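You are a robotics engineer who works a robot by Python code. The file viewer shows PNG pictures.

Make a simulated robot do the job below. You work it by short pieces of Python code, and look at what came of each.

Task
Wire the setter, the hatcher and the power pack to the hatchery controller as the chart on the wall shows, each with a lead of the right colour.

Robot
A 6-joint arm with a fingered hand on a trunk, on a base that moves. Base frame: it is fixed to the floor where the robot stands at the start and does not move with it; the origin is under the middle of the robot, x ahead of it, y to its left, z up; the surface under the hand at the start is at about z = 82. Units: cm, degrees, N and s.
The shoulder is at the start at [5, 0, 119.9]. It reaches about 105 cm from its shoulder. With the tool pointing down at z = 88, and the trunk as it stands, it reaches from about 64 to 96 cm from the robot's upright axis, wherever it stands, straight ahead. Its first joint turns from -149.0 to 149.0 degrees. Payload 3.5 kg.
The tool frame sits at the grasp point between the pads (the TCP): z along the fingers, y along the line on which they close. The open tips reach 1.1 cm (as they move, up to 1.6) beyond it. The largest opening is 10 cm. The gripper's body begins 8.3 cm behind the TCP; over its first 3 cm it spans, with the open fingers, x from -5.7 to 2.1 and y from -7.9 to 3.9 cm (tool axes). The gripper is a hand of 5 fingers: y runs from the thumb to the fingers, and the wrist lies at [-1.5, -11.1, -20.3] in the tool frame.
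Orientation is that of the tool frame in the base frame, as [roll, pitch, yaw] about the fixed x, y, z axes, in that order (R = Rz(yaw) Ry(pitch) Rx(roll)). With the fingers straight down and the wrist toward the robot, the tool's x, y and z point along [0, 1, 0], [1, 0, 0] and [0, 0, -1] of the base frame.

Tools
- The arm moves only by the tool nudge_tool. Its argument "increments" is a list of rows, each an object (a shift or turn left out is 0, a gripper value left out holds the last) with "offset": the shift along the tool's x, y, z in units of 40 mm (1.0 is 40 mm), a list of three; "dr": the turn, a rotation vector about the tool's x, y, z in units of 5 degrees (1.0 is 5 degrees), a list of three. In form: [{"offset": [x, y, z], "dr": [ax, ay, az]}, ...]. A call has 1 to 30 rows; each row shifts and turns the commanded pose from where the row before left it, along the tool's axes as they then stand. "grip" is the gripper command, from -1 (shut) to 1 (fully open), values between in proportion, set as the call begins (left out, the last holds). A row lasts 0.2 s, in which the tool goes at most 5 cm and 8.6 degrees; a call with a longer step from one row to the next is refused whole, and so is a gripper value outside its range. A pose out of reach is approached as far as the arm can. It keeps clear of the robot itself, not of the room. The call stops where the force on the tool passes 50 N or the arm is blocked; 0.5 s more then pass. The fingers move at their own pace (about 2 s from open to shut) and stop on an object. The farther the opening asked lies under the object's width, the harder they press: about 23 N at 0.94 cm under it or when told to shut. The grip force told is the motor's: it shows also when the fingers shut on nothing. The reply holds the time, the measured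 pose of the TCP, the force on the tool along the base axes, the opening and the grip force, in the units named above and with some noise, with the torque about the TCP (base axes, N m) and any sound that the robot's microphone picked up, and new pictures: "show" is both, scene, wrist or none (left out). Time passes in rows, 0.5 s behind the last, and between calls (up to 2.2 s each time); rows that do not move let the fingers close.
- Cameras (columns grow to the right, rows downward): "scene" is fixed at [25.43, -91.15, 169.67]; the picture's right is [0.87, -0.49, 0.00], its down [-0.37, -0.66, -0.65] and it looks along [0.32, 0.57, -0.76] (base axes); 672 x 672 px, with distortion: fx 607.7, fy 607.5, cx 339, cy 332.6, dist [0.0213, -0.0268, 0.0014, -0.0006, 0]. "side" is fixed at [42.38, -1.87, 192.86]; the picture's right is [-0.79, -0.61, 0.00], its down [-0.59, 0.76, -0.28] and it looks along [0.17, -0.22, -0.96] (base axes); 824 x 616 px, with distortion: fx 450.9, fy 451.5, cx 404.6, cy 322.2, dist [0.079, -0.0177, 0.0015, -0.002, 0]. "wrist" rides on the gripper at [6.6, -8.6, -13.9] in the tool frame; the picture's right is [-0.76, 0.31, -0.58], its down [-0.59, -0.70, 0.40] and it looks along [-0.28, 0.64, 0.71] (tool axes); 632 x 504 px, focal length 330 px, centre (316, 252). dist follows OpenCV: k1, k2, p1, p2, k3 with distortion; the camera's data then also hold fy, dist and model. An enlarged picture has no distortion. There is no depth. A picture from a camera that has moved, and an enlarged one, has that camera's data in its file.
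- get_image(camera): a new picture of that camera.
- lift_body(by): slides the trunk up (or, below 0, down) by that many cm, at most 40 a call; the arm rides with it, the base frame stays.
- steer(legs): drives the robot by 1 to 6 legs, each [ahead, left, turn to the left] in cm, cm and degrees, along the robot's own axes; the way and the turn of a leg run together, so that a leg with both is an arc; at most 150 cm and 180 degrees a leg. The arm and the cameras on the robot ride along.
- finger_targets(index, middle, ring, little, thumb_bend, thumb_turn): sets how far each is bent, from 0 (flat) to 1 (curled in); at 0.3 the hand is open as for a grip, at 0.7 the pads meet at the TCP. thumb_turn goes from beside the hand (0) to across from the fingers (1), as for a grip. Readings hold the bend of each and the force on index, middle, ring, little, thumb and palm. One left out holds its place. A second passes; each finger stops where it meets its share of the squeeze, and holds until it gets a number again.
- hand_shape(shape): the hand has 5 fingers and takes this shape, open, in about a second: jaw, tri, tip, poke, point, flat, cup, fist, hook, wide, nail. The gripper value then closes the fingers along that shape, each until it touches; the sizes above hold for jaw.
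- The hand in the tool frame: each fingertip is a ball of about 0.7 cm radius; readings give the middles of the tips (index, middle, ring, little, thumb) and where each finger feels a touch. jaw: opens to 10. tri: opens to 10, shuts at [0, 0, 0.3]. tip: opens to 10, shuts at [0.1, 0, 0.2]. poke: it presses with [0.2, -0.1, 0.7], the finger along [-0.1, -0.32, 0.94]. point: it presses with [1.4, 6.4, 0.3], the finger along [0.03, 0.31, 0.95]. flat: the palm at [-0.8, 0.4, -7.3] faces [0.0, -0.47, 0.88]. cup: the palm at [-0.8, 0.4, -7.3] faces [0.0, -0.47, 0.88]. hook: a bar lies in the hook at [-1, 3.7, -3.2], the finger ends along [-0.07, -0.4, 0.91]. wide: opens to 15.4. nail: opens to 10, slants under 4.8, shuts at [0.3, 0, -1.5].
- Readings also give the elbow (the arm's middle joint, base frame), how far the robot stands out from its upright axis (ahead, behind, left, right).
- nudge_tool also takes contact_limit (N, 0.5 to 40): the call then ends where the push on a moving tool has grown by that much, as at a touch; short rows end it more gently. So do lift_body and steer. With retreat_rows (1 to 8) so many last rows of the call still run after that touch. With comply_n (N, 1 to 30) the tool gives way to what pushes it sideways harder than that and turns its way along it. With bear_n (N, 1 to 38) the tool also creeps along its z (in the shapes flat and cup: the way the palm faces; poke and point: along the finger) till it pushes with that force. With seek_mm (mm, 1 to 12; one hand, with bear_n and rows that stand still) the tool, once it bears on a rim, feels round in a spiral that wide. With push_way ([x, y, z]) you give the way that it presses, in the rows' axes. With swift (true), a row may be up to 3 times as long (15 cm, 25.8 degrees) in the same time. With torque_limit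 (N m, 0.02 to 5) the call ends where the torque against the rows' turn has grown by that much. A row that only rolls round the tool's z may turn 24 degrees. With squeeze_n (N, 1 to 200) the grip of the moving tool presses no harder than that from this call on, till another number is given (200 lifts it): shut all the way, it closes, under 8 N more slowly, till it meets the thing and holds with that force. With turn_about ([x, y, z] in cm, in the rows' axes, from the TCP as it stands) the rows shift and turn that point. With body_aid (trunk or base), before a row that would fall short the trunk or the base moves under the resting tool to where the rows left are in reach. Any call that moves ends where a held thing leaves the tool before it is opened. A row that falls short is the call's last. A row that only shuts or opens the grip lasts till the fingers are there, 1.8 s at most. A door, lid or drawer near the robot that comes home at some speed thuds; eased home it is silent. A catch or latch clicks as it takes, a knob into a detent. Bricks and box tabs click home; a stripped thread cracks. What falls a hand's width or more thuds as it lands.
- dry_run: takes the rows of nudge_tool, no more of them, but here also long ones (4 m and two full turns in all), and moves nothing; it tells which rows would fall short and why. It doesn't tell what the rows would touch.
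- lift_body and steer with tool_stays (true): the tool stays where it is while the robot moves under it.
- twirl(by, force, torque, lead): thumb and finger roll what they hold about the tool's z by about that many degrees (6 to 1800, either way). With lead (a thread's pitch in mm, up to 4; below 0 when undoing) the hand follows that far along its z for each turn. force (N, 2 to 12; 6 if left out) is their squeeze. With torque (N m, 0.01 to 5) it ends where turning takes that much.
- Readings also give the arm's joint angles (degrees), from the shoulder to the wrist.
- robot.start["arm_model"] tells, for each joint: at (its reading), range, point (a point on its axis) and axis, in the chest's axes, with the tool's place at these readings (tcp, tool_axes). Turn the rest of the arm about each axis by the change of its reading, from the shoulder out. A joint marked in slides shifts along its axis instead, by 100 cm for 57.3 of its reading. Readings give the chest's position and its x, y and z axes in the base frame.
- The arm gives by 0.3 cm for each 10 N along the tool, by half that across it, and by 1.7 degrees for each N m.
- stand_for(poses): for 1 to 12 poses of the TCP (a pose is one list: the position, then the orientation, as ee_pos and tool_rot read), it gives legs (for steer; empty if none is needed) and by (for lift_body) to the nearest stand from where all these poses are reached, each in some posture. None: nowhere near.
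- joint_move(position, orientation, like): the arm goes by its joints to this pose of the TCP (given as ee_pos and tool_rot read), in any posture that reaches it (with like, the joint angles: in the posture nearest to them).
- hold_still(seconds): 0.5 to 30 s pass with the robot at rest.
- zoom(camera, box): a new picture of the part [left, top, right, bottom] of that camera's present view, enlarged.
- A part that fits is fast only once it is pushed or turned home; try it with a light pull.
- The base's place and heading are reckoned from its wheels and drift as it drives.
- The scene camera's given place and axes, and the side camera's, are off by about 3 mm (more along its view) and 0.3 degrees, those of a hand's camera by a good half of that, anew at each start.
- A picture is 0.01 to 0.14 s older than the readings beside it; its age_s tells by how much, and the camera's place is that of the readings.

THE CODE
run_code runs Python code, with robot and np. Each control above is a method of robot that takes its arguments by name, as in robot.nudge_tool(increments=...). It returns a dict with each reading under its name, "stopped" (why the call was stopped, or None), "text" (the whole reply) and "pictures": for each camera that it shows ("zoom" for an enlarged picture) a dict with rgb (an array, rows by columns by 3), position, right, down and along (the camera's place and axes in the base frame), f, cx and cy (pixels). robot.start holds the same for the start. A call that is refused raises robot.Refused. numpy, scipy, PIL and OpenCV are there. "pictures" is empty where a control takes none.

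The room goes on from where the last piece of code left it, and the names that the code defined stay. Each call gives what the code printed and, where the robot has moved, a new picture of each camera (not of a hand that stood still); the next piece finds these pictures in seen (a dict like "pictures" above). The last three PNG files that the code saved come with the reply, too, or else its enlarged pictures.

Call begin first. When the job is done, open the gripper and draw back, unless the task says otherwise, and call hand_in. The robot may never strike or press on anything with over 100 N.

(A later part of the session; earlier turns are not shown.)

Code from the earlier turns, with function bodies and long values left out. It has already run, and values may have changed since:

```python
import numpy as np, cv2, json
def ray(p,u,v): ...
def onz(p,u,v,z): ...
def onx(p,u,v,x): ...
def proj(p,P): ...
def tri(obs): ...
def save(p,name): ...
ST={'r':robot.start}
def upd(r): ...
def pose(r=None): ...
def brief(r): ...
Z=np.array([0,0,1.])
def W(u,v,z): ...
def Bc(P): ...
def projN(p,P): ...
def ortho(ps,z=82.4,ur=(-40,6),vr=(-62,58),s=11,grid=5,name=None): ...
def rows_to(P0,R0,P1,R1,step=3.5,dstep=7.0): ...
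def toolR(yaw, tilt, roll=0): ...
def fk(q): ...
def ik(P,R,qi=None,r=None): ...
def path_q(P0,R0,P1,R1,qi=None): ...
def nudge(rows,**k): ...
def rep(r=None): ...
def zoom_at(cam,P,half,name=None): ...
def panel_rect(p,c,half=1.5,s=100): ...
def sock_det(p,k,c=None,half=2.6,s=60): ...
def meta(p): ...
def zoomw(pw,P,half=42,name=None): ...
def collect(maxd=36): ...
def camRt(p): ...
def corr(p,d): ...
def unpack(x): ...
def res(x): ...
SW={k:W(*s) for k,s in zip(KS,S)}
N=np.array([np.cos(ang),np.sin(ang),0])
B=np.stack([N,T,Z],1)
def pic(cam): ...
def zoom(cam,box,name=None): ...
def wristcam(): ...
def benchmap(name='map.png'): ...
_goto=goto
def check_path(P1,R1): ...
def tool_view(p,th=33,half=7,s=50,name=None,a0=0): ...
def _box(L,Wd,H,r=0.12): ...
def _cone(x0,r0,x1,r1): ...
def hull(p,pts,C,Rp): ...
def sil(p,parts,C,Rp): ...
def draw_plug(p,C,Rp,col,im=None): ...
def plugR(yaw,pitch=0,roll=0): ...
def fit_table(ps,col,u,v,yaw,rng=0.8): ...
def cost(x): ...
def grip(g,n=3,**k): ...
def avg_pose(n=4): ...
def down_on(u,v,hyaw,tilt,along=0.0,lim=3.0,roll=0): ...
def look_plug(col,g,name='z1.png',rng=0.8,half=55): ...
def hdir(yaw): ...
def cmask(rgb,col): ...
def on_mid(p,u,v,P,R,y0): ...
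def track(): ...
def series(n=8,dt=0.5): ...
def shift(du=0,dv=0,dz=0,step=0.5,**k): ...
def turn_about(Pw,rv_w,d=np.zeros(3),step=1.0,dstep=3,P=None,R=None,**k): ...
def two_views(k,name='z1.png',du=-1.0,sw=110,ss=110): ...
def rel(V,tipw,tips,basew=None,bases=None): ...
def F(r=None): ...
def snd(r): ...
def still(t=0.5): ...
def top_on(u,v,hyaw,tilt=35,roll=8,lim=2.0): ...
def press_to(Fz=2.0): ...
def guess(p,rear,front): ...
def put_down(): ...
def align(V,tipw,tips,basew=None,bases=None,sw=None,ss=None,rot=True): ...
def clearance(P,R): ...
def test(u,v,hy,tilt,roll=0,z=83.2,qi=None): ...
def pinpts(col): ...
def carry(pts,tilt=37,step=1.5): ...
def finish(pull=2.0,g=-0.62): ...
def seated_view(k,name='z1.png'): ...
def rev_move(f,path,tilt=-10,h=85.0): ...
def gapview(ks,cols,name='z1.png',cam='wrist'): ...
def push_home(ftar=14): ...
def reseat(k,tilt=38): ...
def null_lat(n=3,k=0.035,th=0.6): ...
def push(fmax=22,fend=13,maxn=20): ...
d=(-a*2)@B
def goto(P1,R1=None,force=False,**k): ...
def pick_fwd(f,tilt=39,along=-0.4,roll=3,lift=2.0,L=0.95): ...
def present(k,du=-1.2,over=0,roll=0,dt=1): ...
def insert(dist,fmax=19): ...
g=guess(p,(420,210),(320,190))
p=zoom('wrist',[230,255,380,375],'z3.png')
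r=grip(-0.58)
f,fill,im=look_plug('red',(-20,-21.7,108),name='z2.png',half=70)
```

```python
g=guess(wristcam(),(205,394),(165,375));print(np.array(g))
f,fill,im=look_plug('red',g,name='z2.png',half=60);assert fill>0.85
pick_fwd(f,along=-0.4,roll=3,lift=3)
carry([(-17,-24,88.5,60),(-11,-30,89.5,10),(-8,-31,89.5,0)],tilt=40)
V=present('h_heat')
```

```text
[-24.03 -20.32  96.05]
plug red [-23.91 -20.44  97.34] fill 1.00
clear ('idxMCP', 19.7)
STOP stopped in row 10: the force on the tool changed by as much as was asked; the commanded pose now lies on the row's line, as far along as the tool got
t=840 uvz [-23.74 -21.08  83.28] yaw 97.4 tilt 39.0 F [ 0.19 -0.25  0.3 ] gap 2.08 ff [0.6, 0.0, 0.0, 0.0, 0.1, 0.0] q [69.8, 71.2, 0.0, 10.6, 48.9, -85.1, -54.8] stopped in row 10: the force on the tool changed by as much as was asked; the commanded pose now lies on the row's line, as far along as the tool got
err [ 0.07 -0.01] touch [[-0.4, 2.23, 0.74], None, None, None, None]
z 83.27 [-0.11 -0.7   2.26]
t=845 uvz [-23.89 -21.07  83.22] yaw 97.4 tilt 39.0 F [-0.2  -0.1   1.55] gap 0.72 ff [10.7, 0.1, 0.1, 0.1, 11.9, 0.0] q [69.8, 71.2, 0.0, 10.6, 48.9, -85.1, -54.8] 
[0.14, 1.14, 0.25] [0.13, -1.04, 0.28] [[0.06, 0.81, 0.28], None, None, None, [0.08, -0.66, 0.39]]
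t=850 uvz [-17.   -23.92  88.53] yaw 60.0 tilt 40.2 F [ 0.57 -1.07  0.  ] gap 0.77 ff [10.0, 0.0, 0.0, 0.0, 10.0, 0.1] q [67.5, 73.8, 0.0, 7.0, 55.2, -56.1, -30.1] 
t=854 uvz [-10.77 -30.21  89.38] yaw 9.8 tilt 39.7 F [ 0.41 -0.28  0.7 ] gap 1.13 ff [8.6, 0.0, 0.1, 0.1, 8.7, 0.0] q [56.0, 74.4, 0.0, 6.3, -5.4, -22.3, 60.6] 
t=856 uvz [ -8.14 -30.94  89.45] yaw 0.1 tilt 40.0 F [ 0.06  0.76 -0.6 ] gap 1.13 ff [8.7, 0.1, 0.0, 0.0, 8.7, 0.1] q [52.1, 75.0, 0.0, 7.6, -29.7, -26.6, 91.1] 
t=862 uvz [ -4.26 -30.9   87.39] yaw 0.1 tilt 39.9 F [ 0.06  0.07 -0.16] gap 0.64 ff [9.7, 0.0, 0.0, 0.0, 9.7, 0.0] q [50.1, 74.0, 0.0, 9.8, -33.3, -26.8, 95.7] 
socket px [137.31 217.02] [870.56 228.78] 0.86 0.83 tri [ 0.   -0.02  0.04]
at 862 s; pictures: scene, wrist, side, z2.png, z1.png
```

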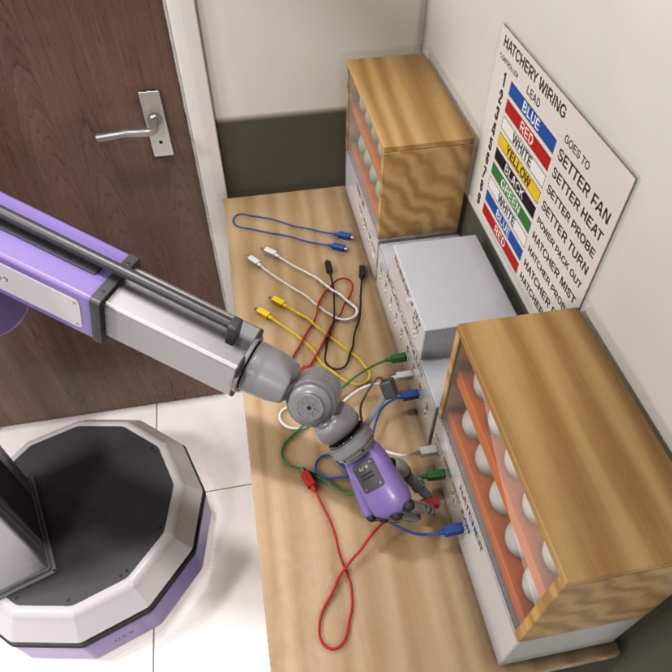

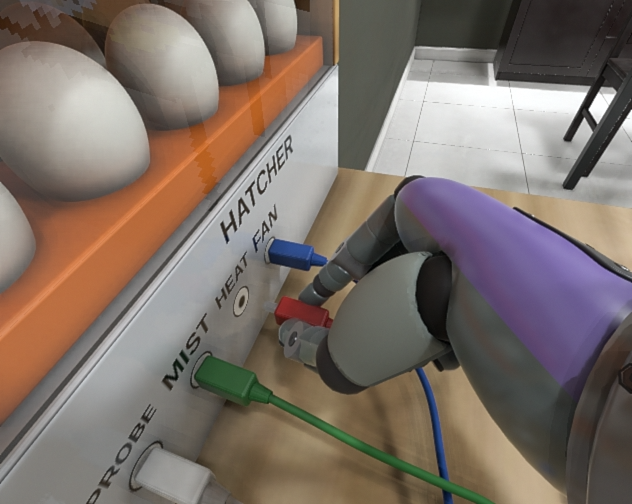

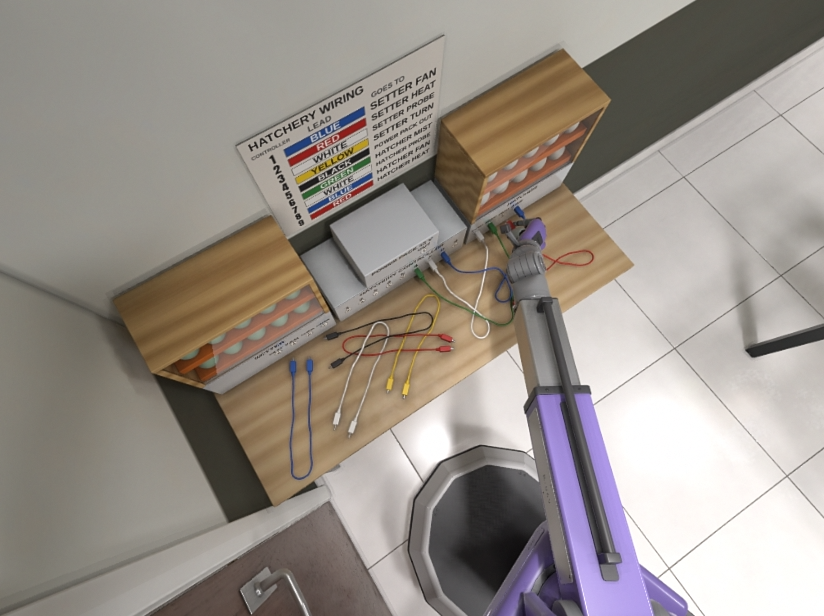

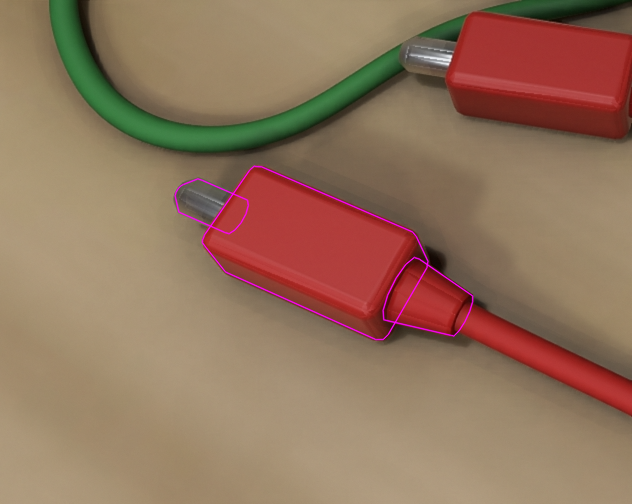

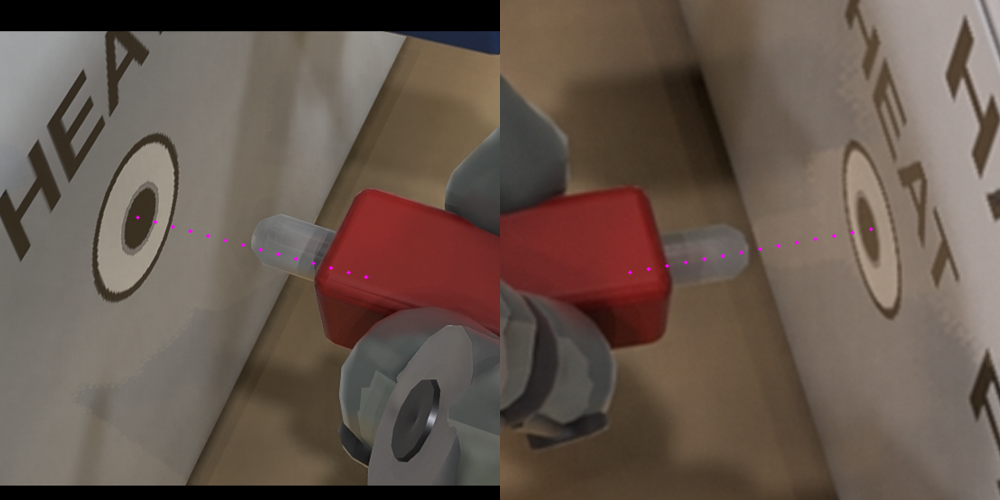

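```python
dist=align(V,(252,235),(749,248),(330,258),(664,257),(141,218),(868,230),rot=True)
ok=insert(dist)
seated_view('h_heat')
if ok:
    finish();goto(W(-14,-29,93),toolR(45,35));goto(W(-20,-27,88.5),toolR(95,33),fix=1);rep()
    f,fill,im=look_plug('red',(-20.3,-21.6,112),name='z2.png',half=70)
```

```text
tip-socket [-1.31 -0.04  0.17] e [0.01, 0.01] len 0.90 yaw -3.3 pitch -2.1 e [0.01, 0.01]
entry: in by 0.23 [-2.15 -0.85  0.11] None
[ -2.61 -30.89  87.04] [-3.4  -0.17 -0.18] thumb 0.12 21.9 []
[ -2.49 -31.13  87.06] [-5.06 -0.46  0.15] thumb -0.07 21.7 []
[ -2.54 -31.05  87.09] [-6.45 -0.41  0.16] thumb -0.07 21.9 []
[ -2.25 -31.04  87.21] [-7.65 -1.6   0.52] thumb -0.07 22.3 []
[ -2.22 -31.22  87.18] [-10.7   -0.74   1.08] thumb -0.04 22.2 []
[ -2.09 -31.17  87.4 ] [-11.72  -0.46   0.39] thumb 0.01 22.7 []
[ -1.88 -31.09  87.23] [-9.05  0.24  0.11] thumb 0.09 21.9 ['heard: snap']
[ -1.83 -31.11  87.24] [-12.18   0.9   -0.8 ] thumb 0.03 21.2 []
[ -1.67 -31.08  87.25] [-15.17   0.61  -0.9 ] thumb 0.03 21.7 []
socket px [164.55 273.35] [843.66 232.77] 0.2 0.17 tri [ 0.06  0.23 -0.59]
pull [(-1.83, -8.3), (-1.89, -0.7), (-1.92, 0.4), (-1.86, 3.1)]
rest F [ 0.76 -0.47 -0.11]
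[] [0.0, 0.0, 0.0, 0.0, 0.0, 0.0] 1.81
[0.0, 0.0, 0.0, 0.1, 0.0, 0.0] []
t=899 uvz [ -4.72 -30.91  91.76] yaw 2.8 tilt 39.8 F [-0.23 -0.14 -0.03] gap 2.1 ff [0.0, 0.0, 0.1, 0.1, 0.0, 0.0] q [51.0, 77.7, 0.0, 8.9, -25.0, -28.5, 85.3] 
t=904 uvz [-20.09 -26.96  88.45] yaw 94.9 tilt 33.0 F [ 0.1  -0.92  0.2 ] gap 2.16 ff [0.0, 0.1, 0.0, 0.0, 0.0, 0.0] q [70.4, 77.4, 0.0, 12.0, 48.1, -83.3, -53.9] 
plug red [-20.5  -21.67 109.68] fill 0.99
at 904 s; pictures: scene, wrist, side, z1.png, z2.png
```

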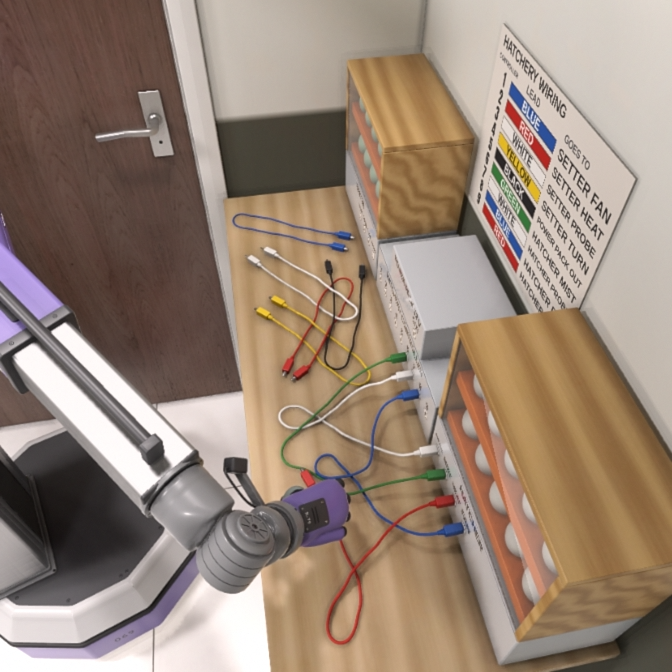

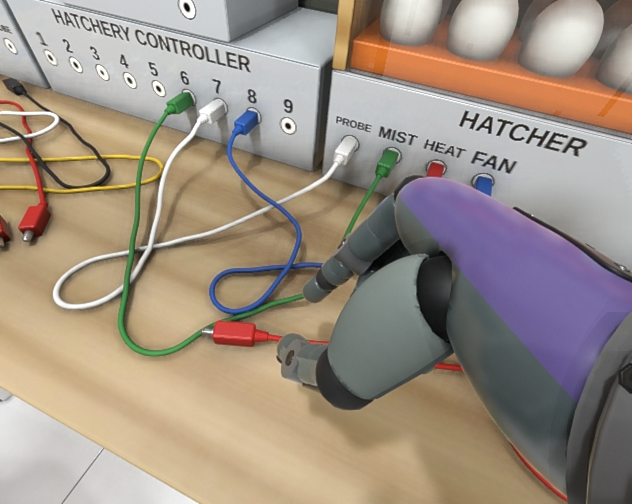

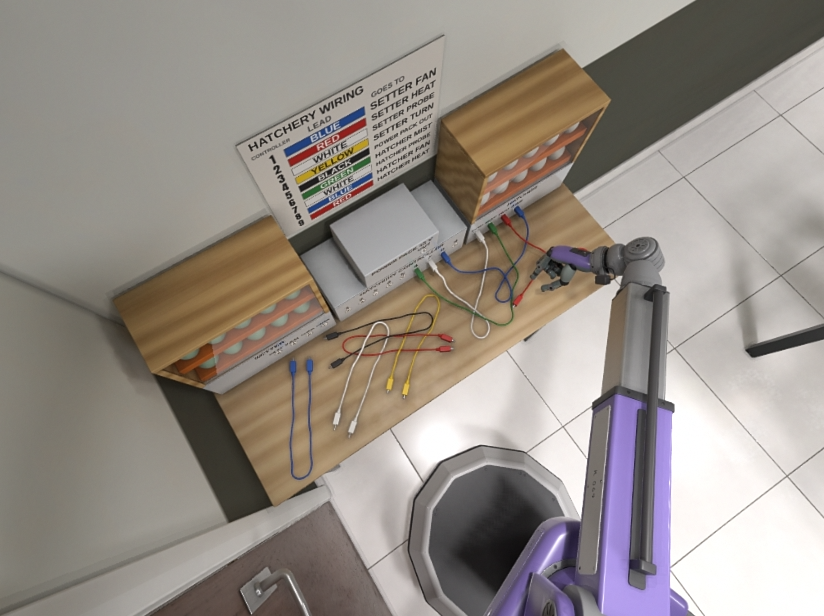

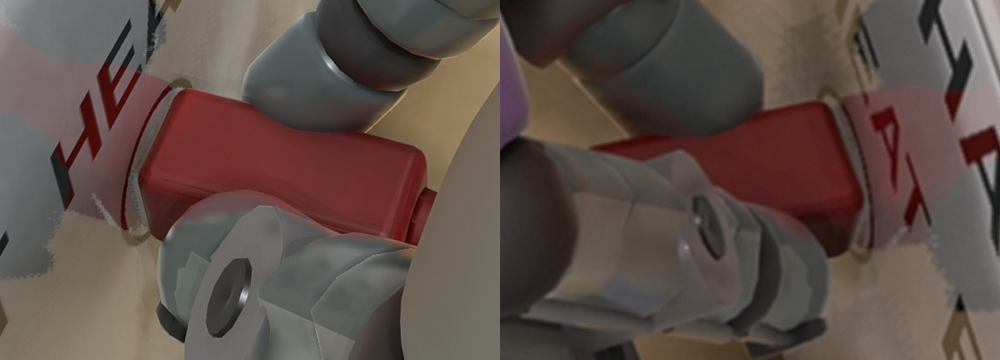

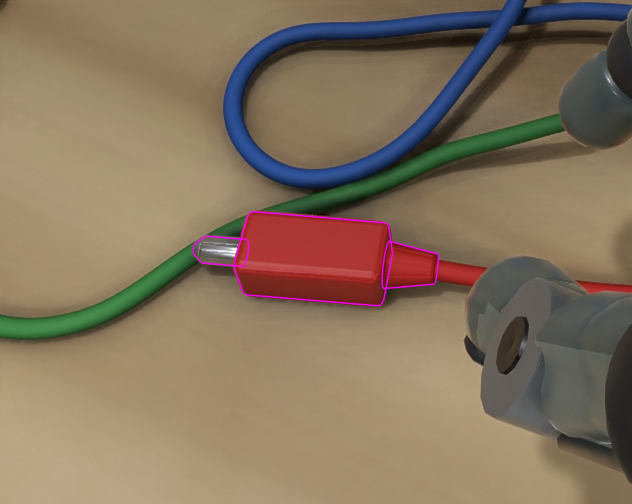

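```python
def poke_side(f,finger=0,along=-1.0,lat=-1.45,move=3.0,back=0.0,hy=None,tilt=15,z=83.5,g=-0.1):
    # lat<0: on the plug's right side; pushes toward the plug
    hy=f[2] if hy is None else hy
    r=grip(g,n=4);tp=np.array(r['fingertips'][finger]);R=toolR(hy,tilt)
    a=hdir(f[2]);l=hdir(f[2]+90);c=W(f[0],f[1],0)+a*along+l*lat;P=c-(R@tp)*[1,1,0]
    cl=clearance(P+Z*z,R);print(cl);assert cl[1]>0.2
    goto(P+Z*87,R,fix=1);goto(P+Z*84.8,R,step=0.7,fix=1);_goto(P+Z*z,R,step=0.15,contact_limit=2.5);rep()
    d=(-np.sign(lat)*l*move-a*back)@B;shift(du=d[0],dv=d[1],step=0.3,contact_limit=4);rep()
    d=(np.sign(lat)*l*0.4)@B;shift(du=d[0],dv=d[1],dz=0.6,step=0.4);shift(dz=4,step=1);grip(-0.57)
poke_side(f,along=-0.9,move=3.0,back=0.7,hy=100)
goto(W(-22,-27.5,88.5),toolR(90,33),fix=1);rep()
f,fill,im=look_plug('red',(-22.8,-22.5,95),rng=1.6,name='z2.png',half=70)
```

```text
('litPIP', 17.5)
t=912 uvz [-21.66 -22.71  83.64] yaw 99.8 tilt 14.8 F [-0.13  0.38 -0.7 ] gap 4.39 ff [0.0, 0.1, 0.1, 0.0, 0.0, 0.0] q [66.1, 74.1, 0.0, 8.0, 41.4, -68.8, -66.2] 
t=915 uvz [-24.31 -24.42  83.59] yaw 100.1 tilt 14.6 F [ 0.16 -0.16  0.4 ] gap 4.39 ff [0.1, 0.0, 0.0, 0.0, 0.0, 0.0] q [69.1, 74.0, 0.0, 7.7, 41.4, -70.6, -68.5] 
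t=920 uvz [-22.04 -27.47  88.55] yaw 90.0 tilt 33.1 F [ 0.6  -0.85 -0.2 ] gap 2.01 ff [0.1, 0.0, 0.0, 0.0, 0.0, 0.1] q [72.3, 77.0, 0.0, 10.9, 48.8, -81.1, -52.2] 
plug red [-23.19 -23.04 123.37] fill 0.99
at 920 s; pictures: scene, wrist, side, z2.png
```

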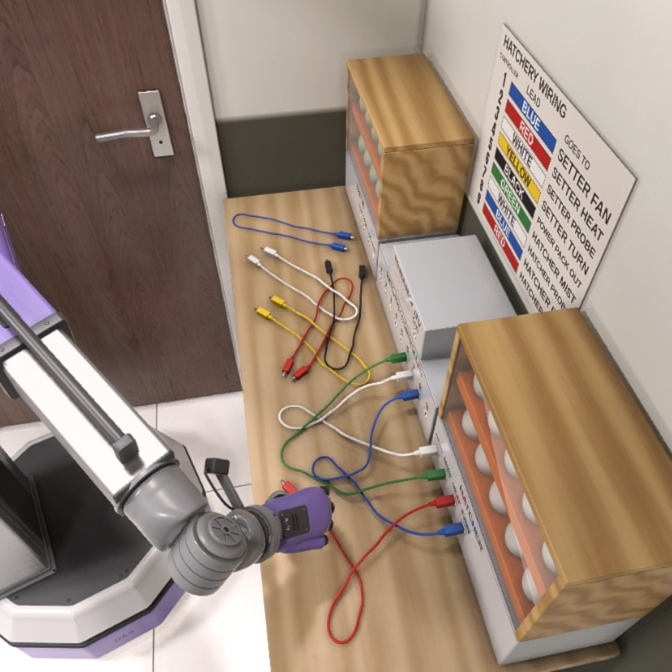

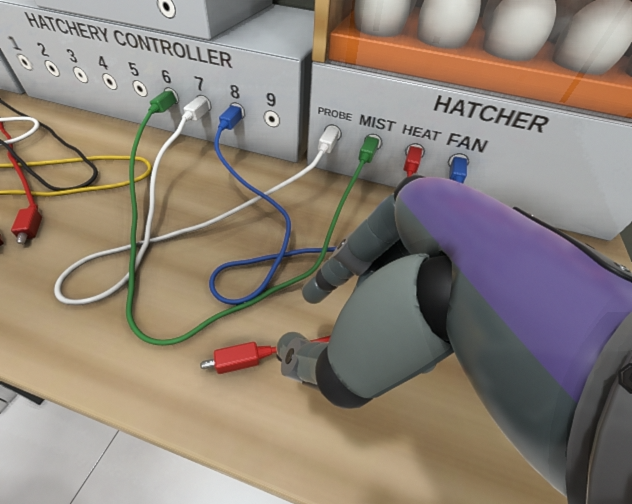

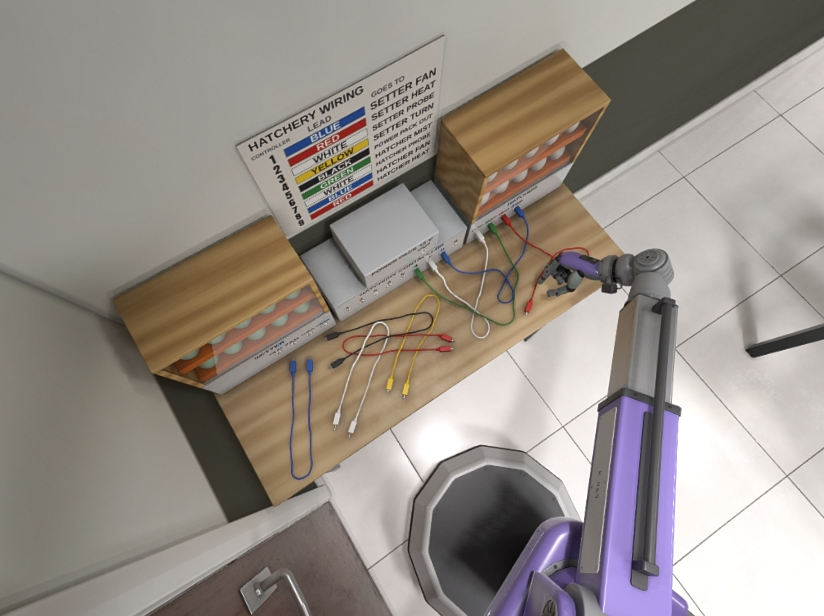

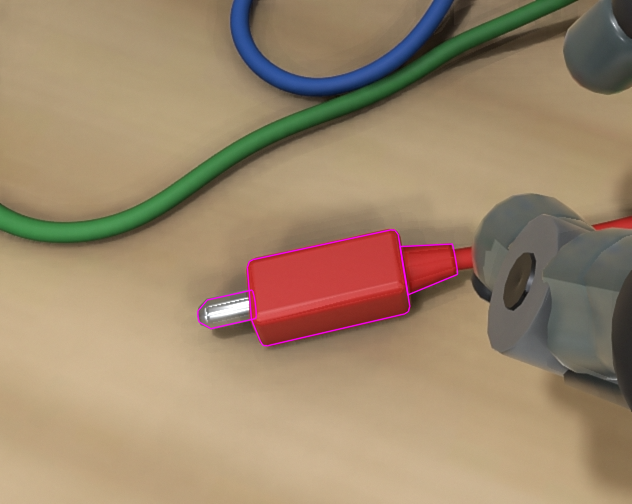

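```python
def dry(poses,P0=None,R0=None):
    if P0 is None: P0,R0=pose()
    rows=[]
    for P1,R1 in poses:
        rows+=rows_to(P0,R0,P1,R1,15,20);P0,R0=P1,R1
    t=robot.dry_run(increments=rows)['text'].split('\n')[0]
    return 'ok' if 'every row' in t else t[:110]
for tilt,roll in [(35,6),(30,6),(26,6),(23,6),(20,6),(17,6)]:
    R=toolR(f[2],tilt,roll);print(tilt,roll,dry([(W(f[0],f[1],86),toolR(90,tilt,roll)),(W(f[0],f[1],85.7),R),(W(f[0],f[1],83.1),R)]))
```

```text
35 6 would fall short: row 3, 4 (row 3: the arm would meet the robot's body; short by 0.1 cm and 11.0 degrees; no c
30 6 would fall short: row 3, 4 (row 3: the arm would meet the robot's body; short by 0.1 cm and 9.0 degrees; no cl
26 6 would fall short: row 3, 4 (row 3: the arm would meet the robot's body; short by 0.1 cm and 8.0 degrees; no cl
23 6 would fall short: row 3, 4 (row 3: the arm would meet the robot's body; short by 0.0 cm and 5.0 degrees; no cl
20 6 ok
17 6 ok
at 920 s; pictures: scene, wrist, side
```

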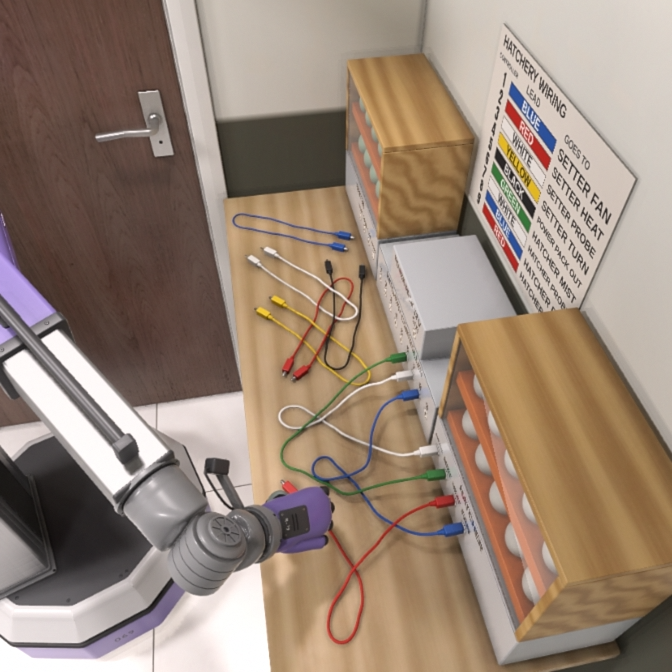

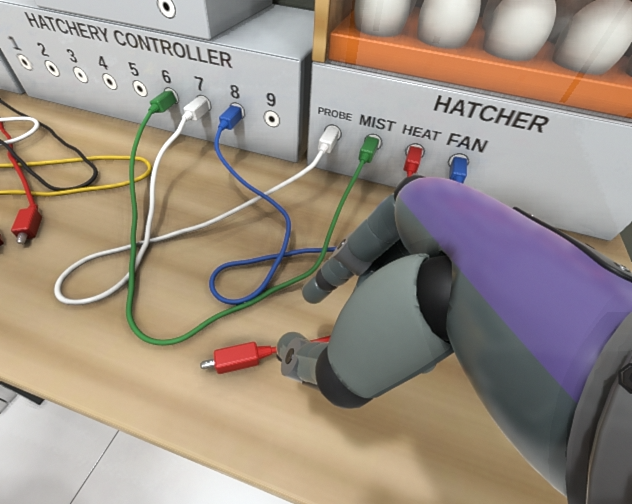

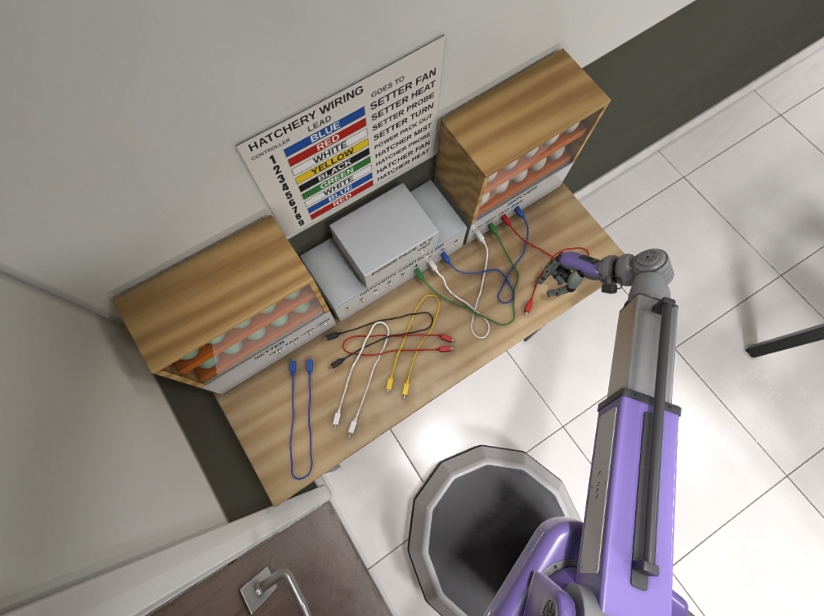

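```python
print(clearance(SW['9']-N*2.0+Z*0.6,toolR(0,20)))
goto(W(f[0],f[1]-2,87.5),toolR(92,17,5))
pick_fwd(f,tilt=18,along=-0.45,roll=5,lift=3)
carry([(-20,-19,89,80),(-13,-16,90,30),(-8,-16,89.5,0)],tilt=19)
V=present('9')
```

```text
('thumb', 1.4)
clear ('litMCP', 16.5)
STOP stopped in row 10: the force on the tool changed by as much as was asked; the commanded pose now lies on the row's line, as far along as the tool got
t=928 uvz [-22.8  -23.44  83.28] yaw 123.7 tilt 17.9 F [ 1.4  -1.01  1.3 ] gap 2.37 ff [2.3, 0.0, 0.0, 0.0, 0.1, 0.0] q [65.3, 75.6, 0.0, 11.5, 34.9, -87.0, -79.1] stopped in row 10: the force on the tool changed by as much as was asked; the commanded pose now lies on the row's line, as far along as the tool got
err [0.05 0.08] touch [[-0.52, 2.18, 1.02], None, None, None, None]
z 83.27 [0.71 0.22 1.45]
t=932 uvz [-22.89 -23.53  83.2 ] yaw 123.7 tilt 17.9 F [ 0.19 -0.06  0.25] gap 0.67 ff [21.0, 0.1, 0.0, 0.0, 21.0, 0.1] q [65.2, 75.6, 0.0, 11.5, 34.8, -86.9, -79.0] 
[0.11, 1.35, 0.26] [0.0, -0.96, 0.22] [[0.16, 0.92, 0.3], None, None, None, [-0.07, -0.41, 0.22]]
t=937 uvz [-19.8  -18.77  89.06] yaw 79.8 tilt 18.9 F [-1.45 -0.7  -0.4 ] gap 0.67 ff [20.9, 0.0, 0.0, 0.0, 20.9, 0.1] q [62.2, 77.4, 0.0, 4.5, 39.8, -58.9, -42.6] 
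t=940 uvz [-13.19 -16.29  90.  ] yaw 29.9 tilt 19.0 F [ 0.38 -0.5  -0.4 ] gap 0.67 ff [20.8, 0.0, 0.0, 0.0, 20.8, 0.1] q [45.6, 77.8, 0.0, 2.9, -10.3, -37.9, 45.4] 
t=943 uvz [ -8.07 -15.79  89.44] yaw -0.0 tilt 18.8 F [-0.79  1.1   0.3 ] gap 0.68 ff [21.2, 0.0, 0.0, 0.1, 21.0, 0.0] q [36.2, 78.7, 0.0, 6.7, -37.0, -55.3, 94.0] 
t=948 uvz [ -4.1  -15.88  87.18] yaw 0.1 tilt 19.2 F [-0.16 -0.14 -0.12] gap 0.67 ff [21.8, 0.1, 0.0, 0.0, 21.7, 0.0] q [35.0, 77.3, 0.0, 9.0, -38.1, -54.6, 96.2] 
socket px [144.73 197.3 ] [870.56 230.8 ] 0.47 0.82 tri [-0.05 -0.03  0.03]
at 948 s; pictures: scene, wrist, side, z1.png
```

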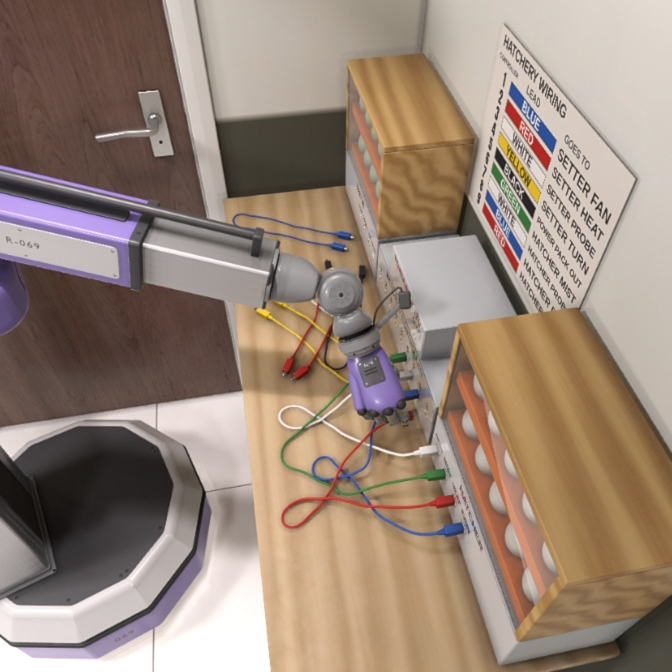

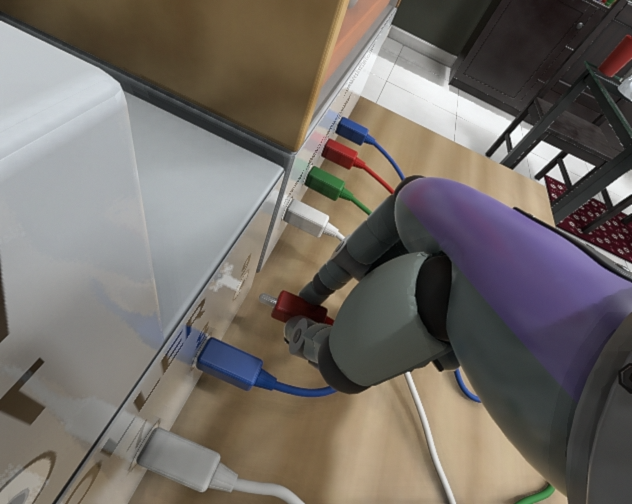

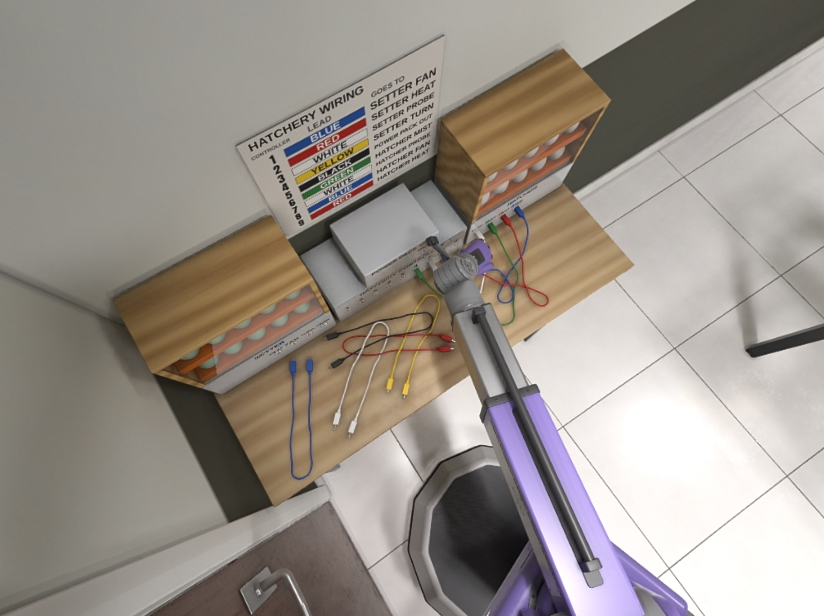

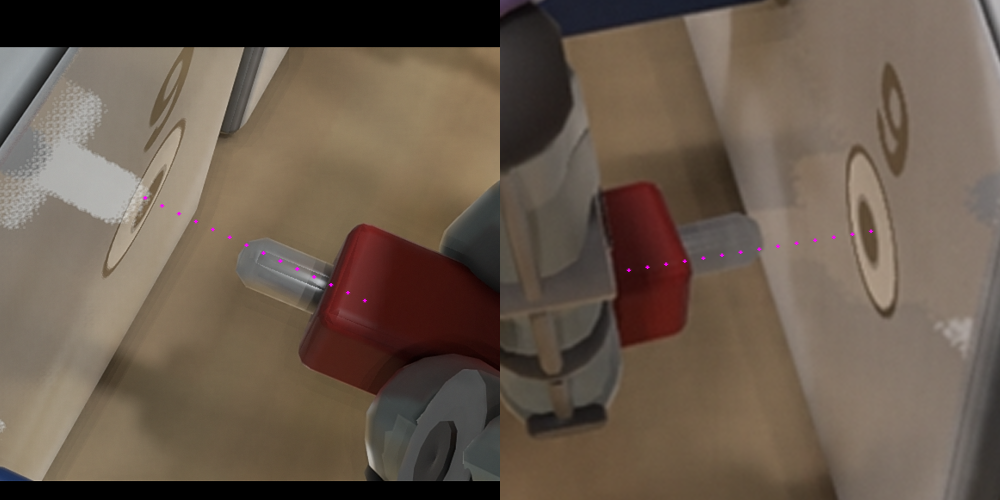

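```python
def push(fmax=22,fend=13,maxn=20,txmin=-0.55):
    ok=False;log=[]
    for i in range(maxn):
        f=F();lat=np.clip(f[1:]*0.025*(np.abs(f[1:])>0.7),-0.06,0.06)
        r=shift(du=0.17,dv=float(lat[0]),dz=float(lat[1]),step=0.1);s=snd(r);r=still();s+=snd(r)
        tx=r['fingertips'][4][0]-r['fingertips'][0][0]
        log.append('%.2f/%.1f/%.2f'%(Bc(pose()[0])[0],F()[0],tx)+(' '+str(s) if s else ''))
        ok=ok or any('snap' in x for x in s)
        if ok and F()[0]<-fend: break
        if F()[0]<-fmax or tx<txmin: break
    print(' | '.join(log),F());return ok
dist=align(V,(238,256),(762,234),(322,291),(680,251),(148,198),(869,232),rot=True)
ok=insert(dist,fmax=16)
seated_view('9')
```

```text
tip-socket [-1.11  0.18  0.02] e [0.04, 0.04] len 0.92 yaw 2.9 pitch -0.6 e [0.07, 0.07]
entry: in by 0.19 [-2.96 -0.41 -0.41] None
-2.52/-4.7/-0.12 | -2.45/-5.6/-0.20 | -2.26/-8.8/-0.20 | -2.21/-10.5/-0.20 | -2.17/-13.0/-0.20 | -2.19/-14.9/-0.20 | -2.08/-18.1/-0.20 [-18.11   0.06   0.77]
socket px [145.26 244.12] [842.73 234.34] 0.14 0.38 tri [ 0.06  0.24 -0.37]
at 963 s; pictures: scene, wrist, side, z1.png
```

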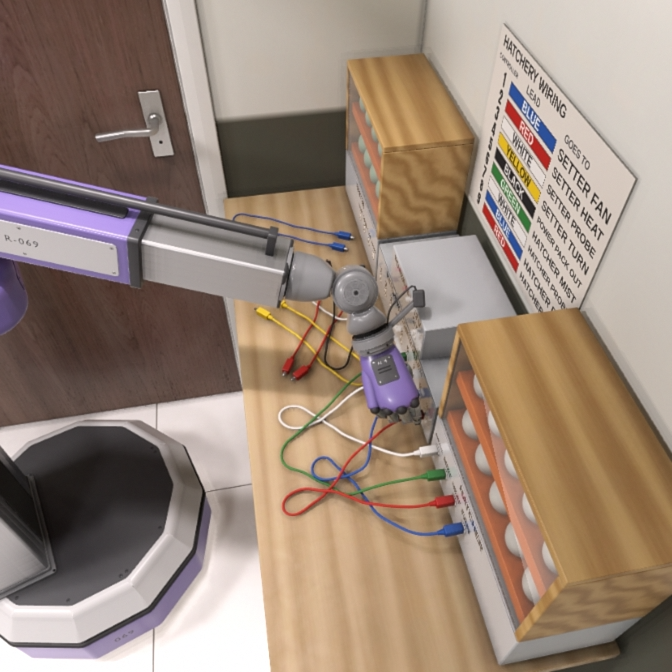

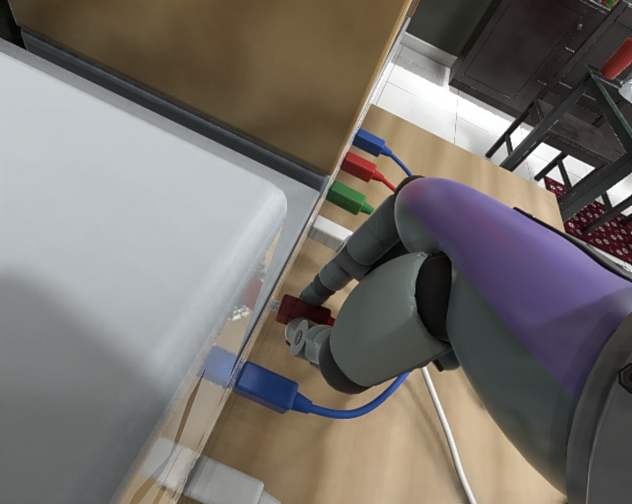

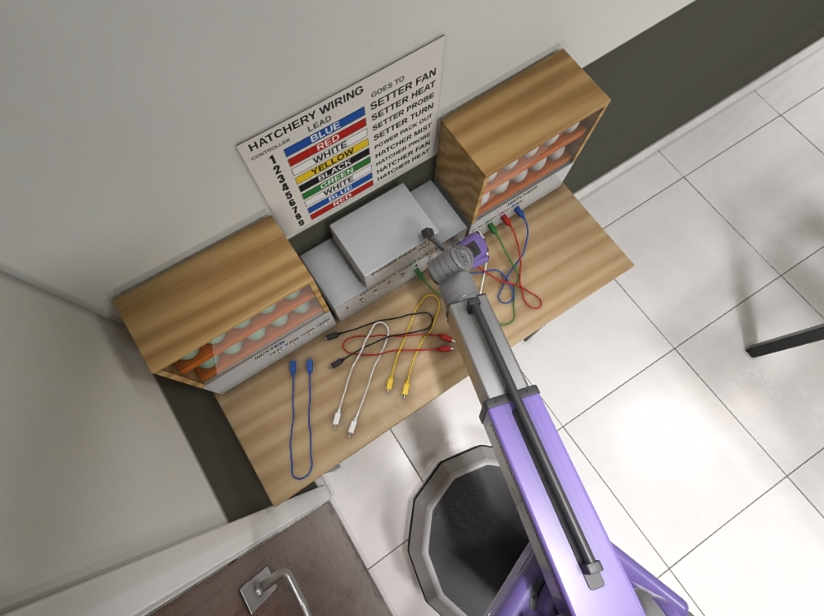

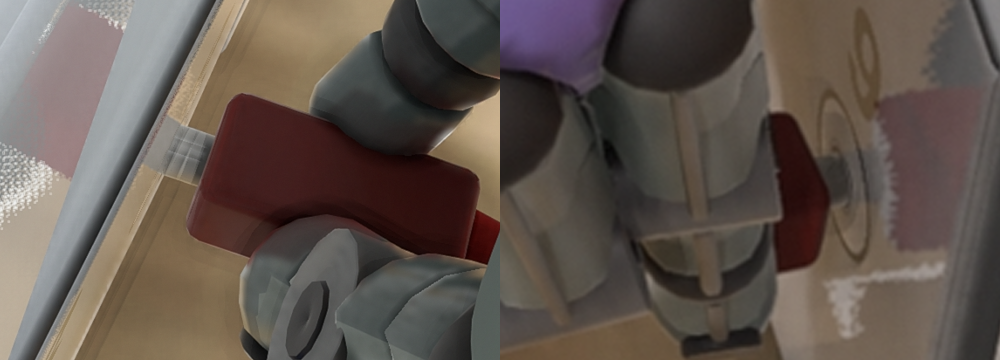

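```python
r=ST['r'];print(r['finger forces'],r.get('touch'),r['moment'])
def ease():
    for i in range(8):
        if F()[0]>-1.2: break
        shift(du=float(np.clip(F()[0]/30,-0.4,-0.06)),step=0.15);still()
    print('eased',F(),null_lat(2))
def regrip(k,tilt=41,roll=0,ub=-2.45):
    grip(-0.62,n=5)
    R=toolR(0,tilt,roll);P=SW[k]+N*ub+Z*0.05-R@np.array([0.05,0,0.3])
    P0,R0=avg_pose(2);nudge(rows_to(P0,R0,P,R,step=0.3,dstep=3));still()
    P0,R0=avg_pose(2);e=(P-P0)@B
    if np.abs(e).max()>0.1: shift(*e,step=0.1)
    r=grip(-1,n=8,squeeze_n=200);rep();print(r['fingertips'][0],r['fingertips'][4],r.get('touch'));still();print(null_lat())
ease();regrip('9')
V=two_views('9','z1.png',du=-1.6)
```

```text
[20.3, 0.0, 0.0, 0.0, 22.3, 0.0] [[0.19, 0.71, 0.28], None, None, None, [0.06, -0.47, 0.23]] [-0.01, 0.03, -0.05]
eased [-0.38  2.88  0.63] [ 1.06  0.98 -0.16]
t=978 uvz [ -2.61 -15.89  86.83] yaw 0.3 tilt 40.8 F [0.1  0.05 0.04] gap 1.56 ff [19.0, 0.0, 0.0, 0.1, 19.1, 0.1] q [36.5, 72.1, 0.0, 7.1, -48.5, -33.2, 118.4] 
[0.09, 1.39, 0.25] [0.13, -0.74, 0.1] [[0.11, 1.01, 0.25], None, None, None, [0.07, -0.28, 0.08]]
[0.44 0.13 0.23]
socket px [107.56 211.31] [898.2 226.6] 0.4 0.27 tri [ 0.01 -0.02  0.02]
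at 979 s; pictures: scene, wrist, side, z1.png
```

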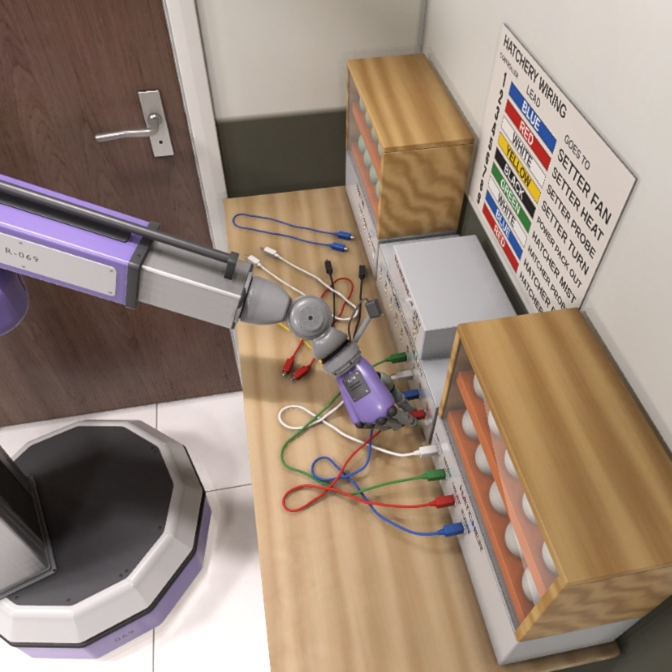

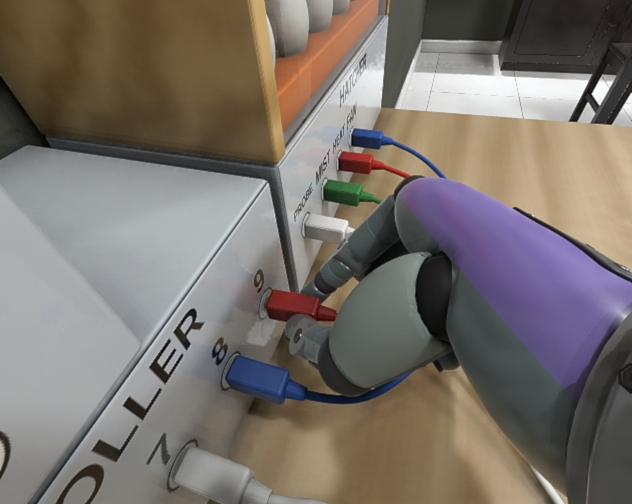

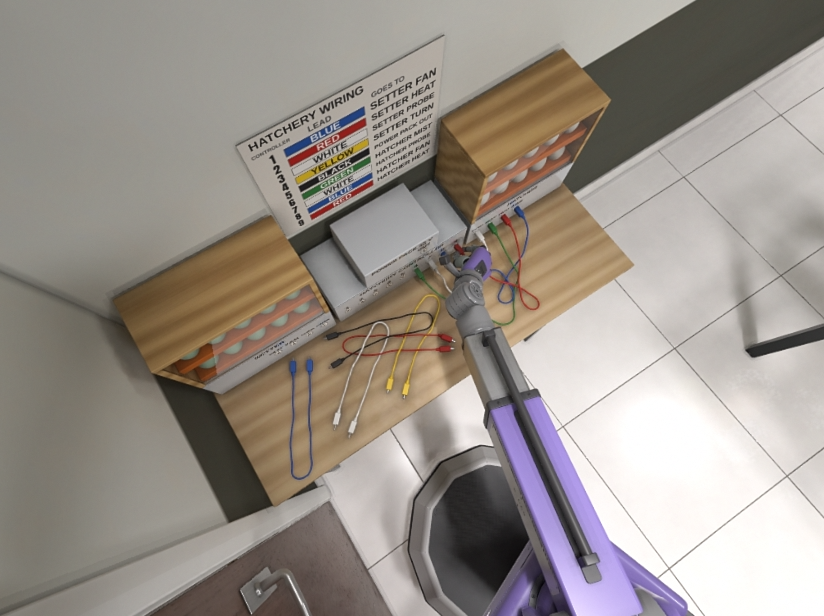

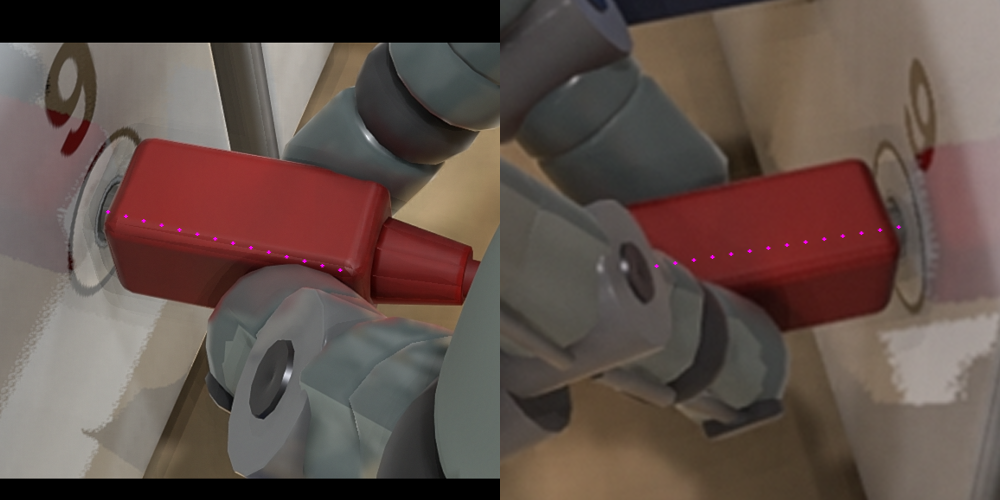

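```python
shift(dv=0.08,step=0.1);still()
ok=push(fmax=22)
seated_view('9')
if ok:
    finish();goto(W(-9,-16,94),toolR(0,35));goto(W(-14,-38,97),toolR(30,25));goto(W(-22,-48,100),toolR(70,15));benchmap()
```

```text
-2.51/-2.6/-0.08 | -2.49/-3.9/-0.08 | -2.66/-6.6/-0.08 | -2.47/-10.1/-0.18 | -2.27/-11.2/-0.18 ['heard: snap'] | -2.26/-13.3/-0.06 [-13.34   0.49   0.18]
socket px [163.71 219.05] [843.4  234.96] 0.17 0.17 tri [-0.01 -0.06  0.09]
pull [(-2.37, -7.6), (-2.44, -2.5), (-2.66, 1.0), (-2.68, 4.1)]
rest F [-2.88  0.2  -0.05]
[] [1.0, 0.0, 0.0, 0.0, 1.1, 0.1] 2.13
[0.0, 0.0, 0.1, 0.1, 0.0, 0.0] []
t=1003 uvz [ -5.28 -15.86  91.4 ] yaw 0.3 tilt 40.8 F [0.16 0.34 0.18] gap 2.57 ff [0.1, 0.0, 0.0, 0.1, 0.0, 0.1] q [37.4, 75.6, 0.0, 5.1, -44.1, -35.1, 112.8]
at 1008 s; pictures: scene, wrist, side, z1.png, map.png
```

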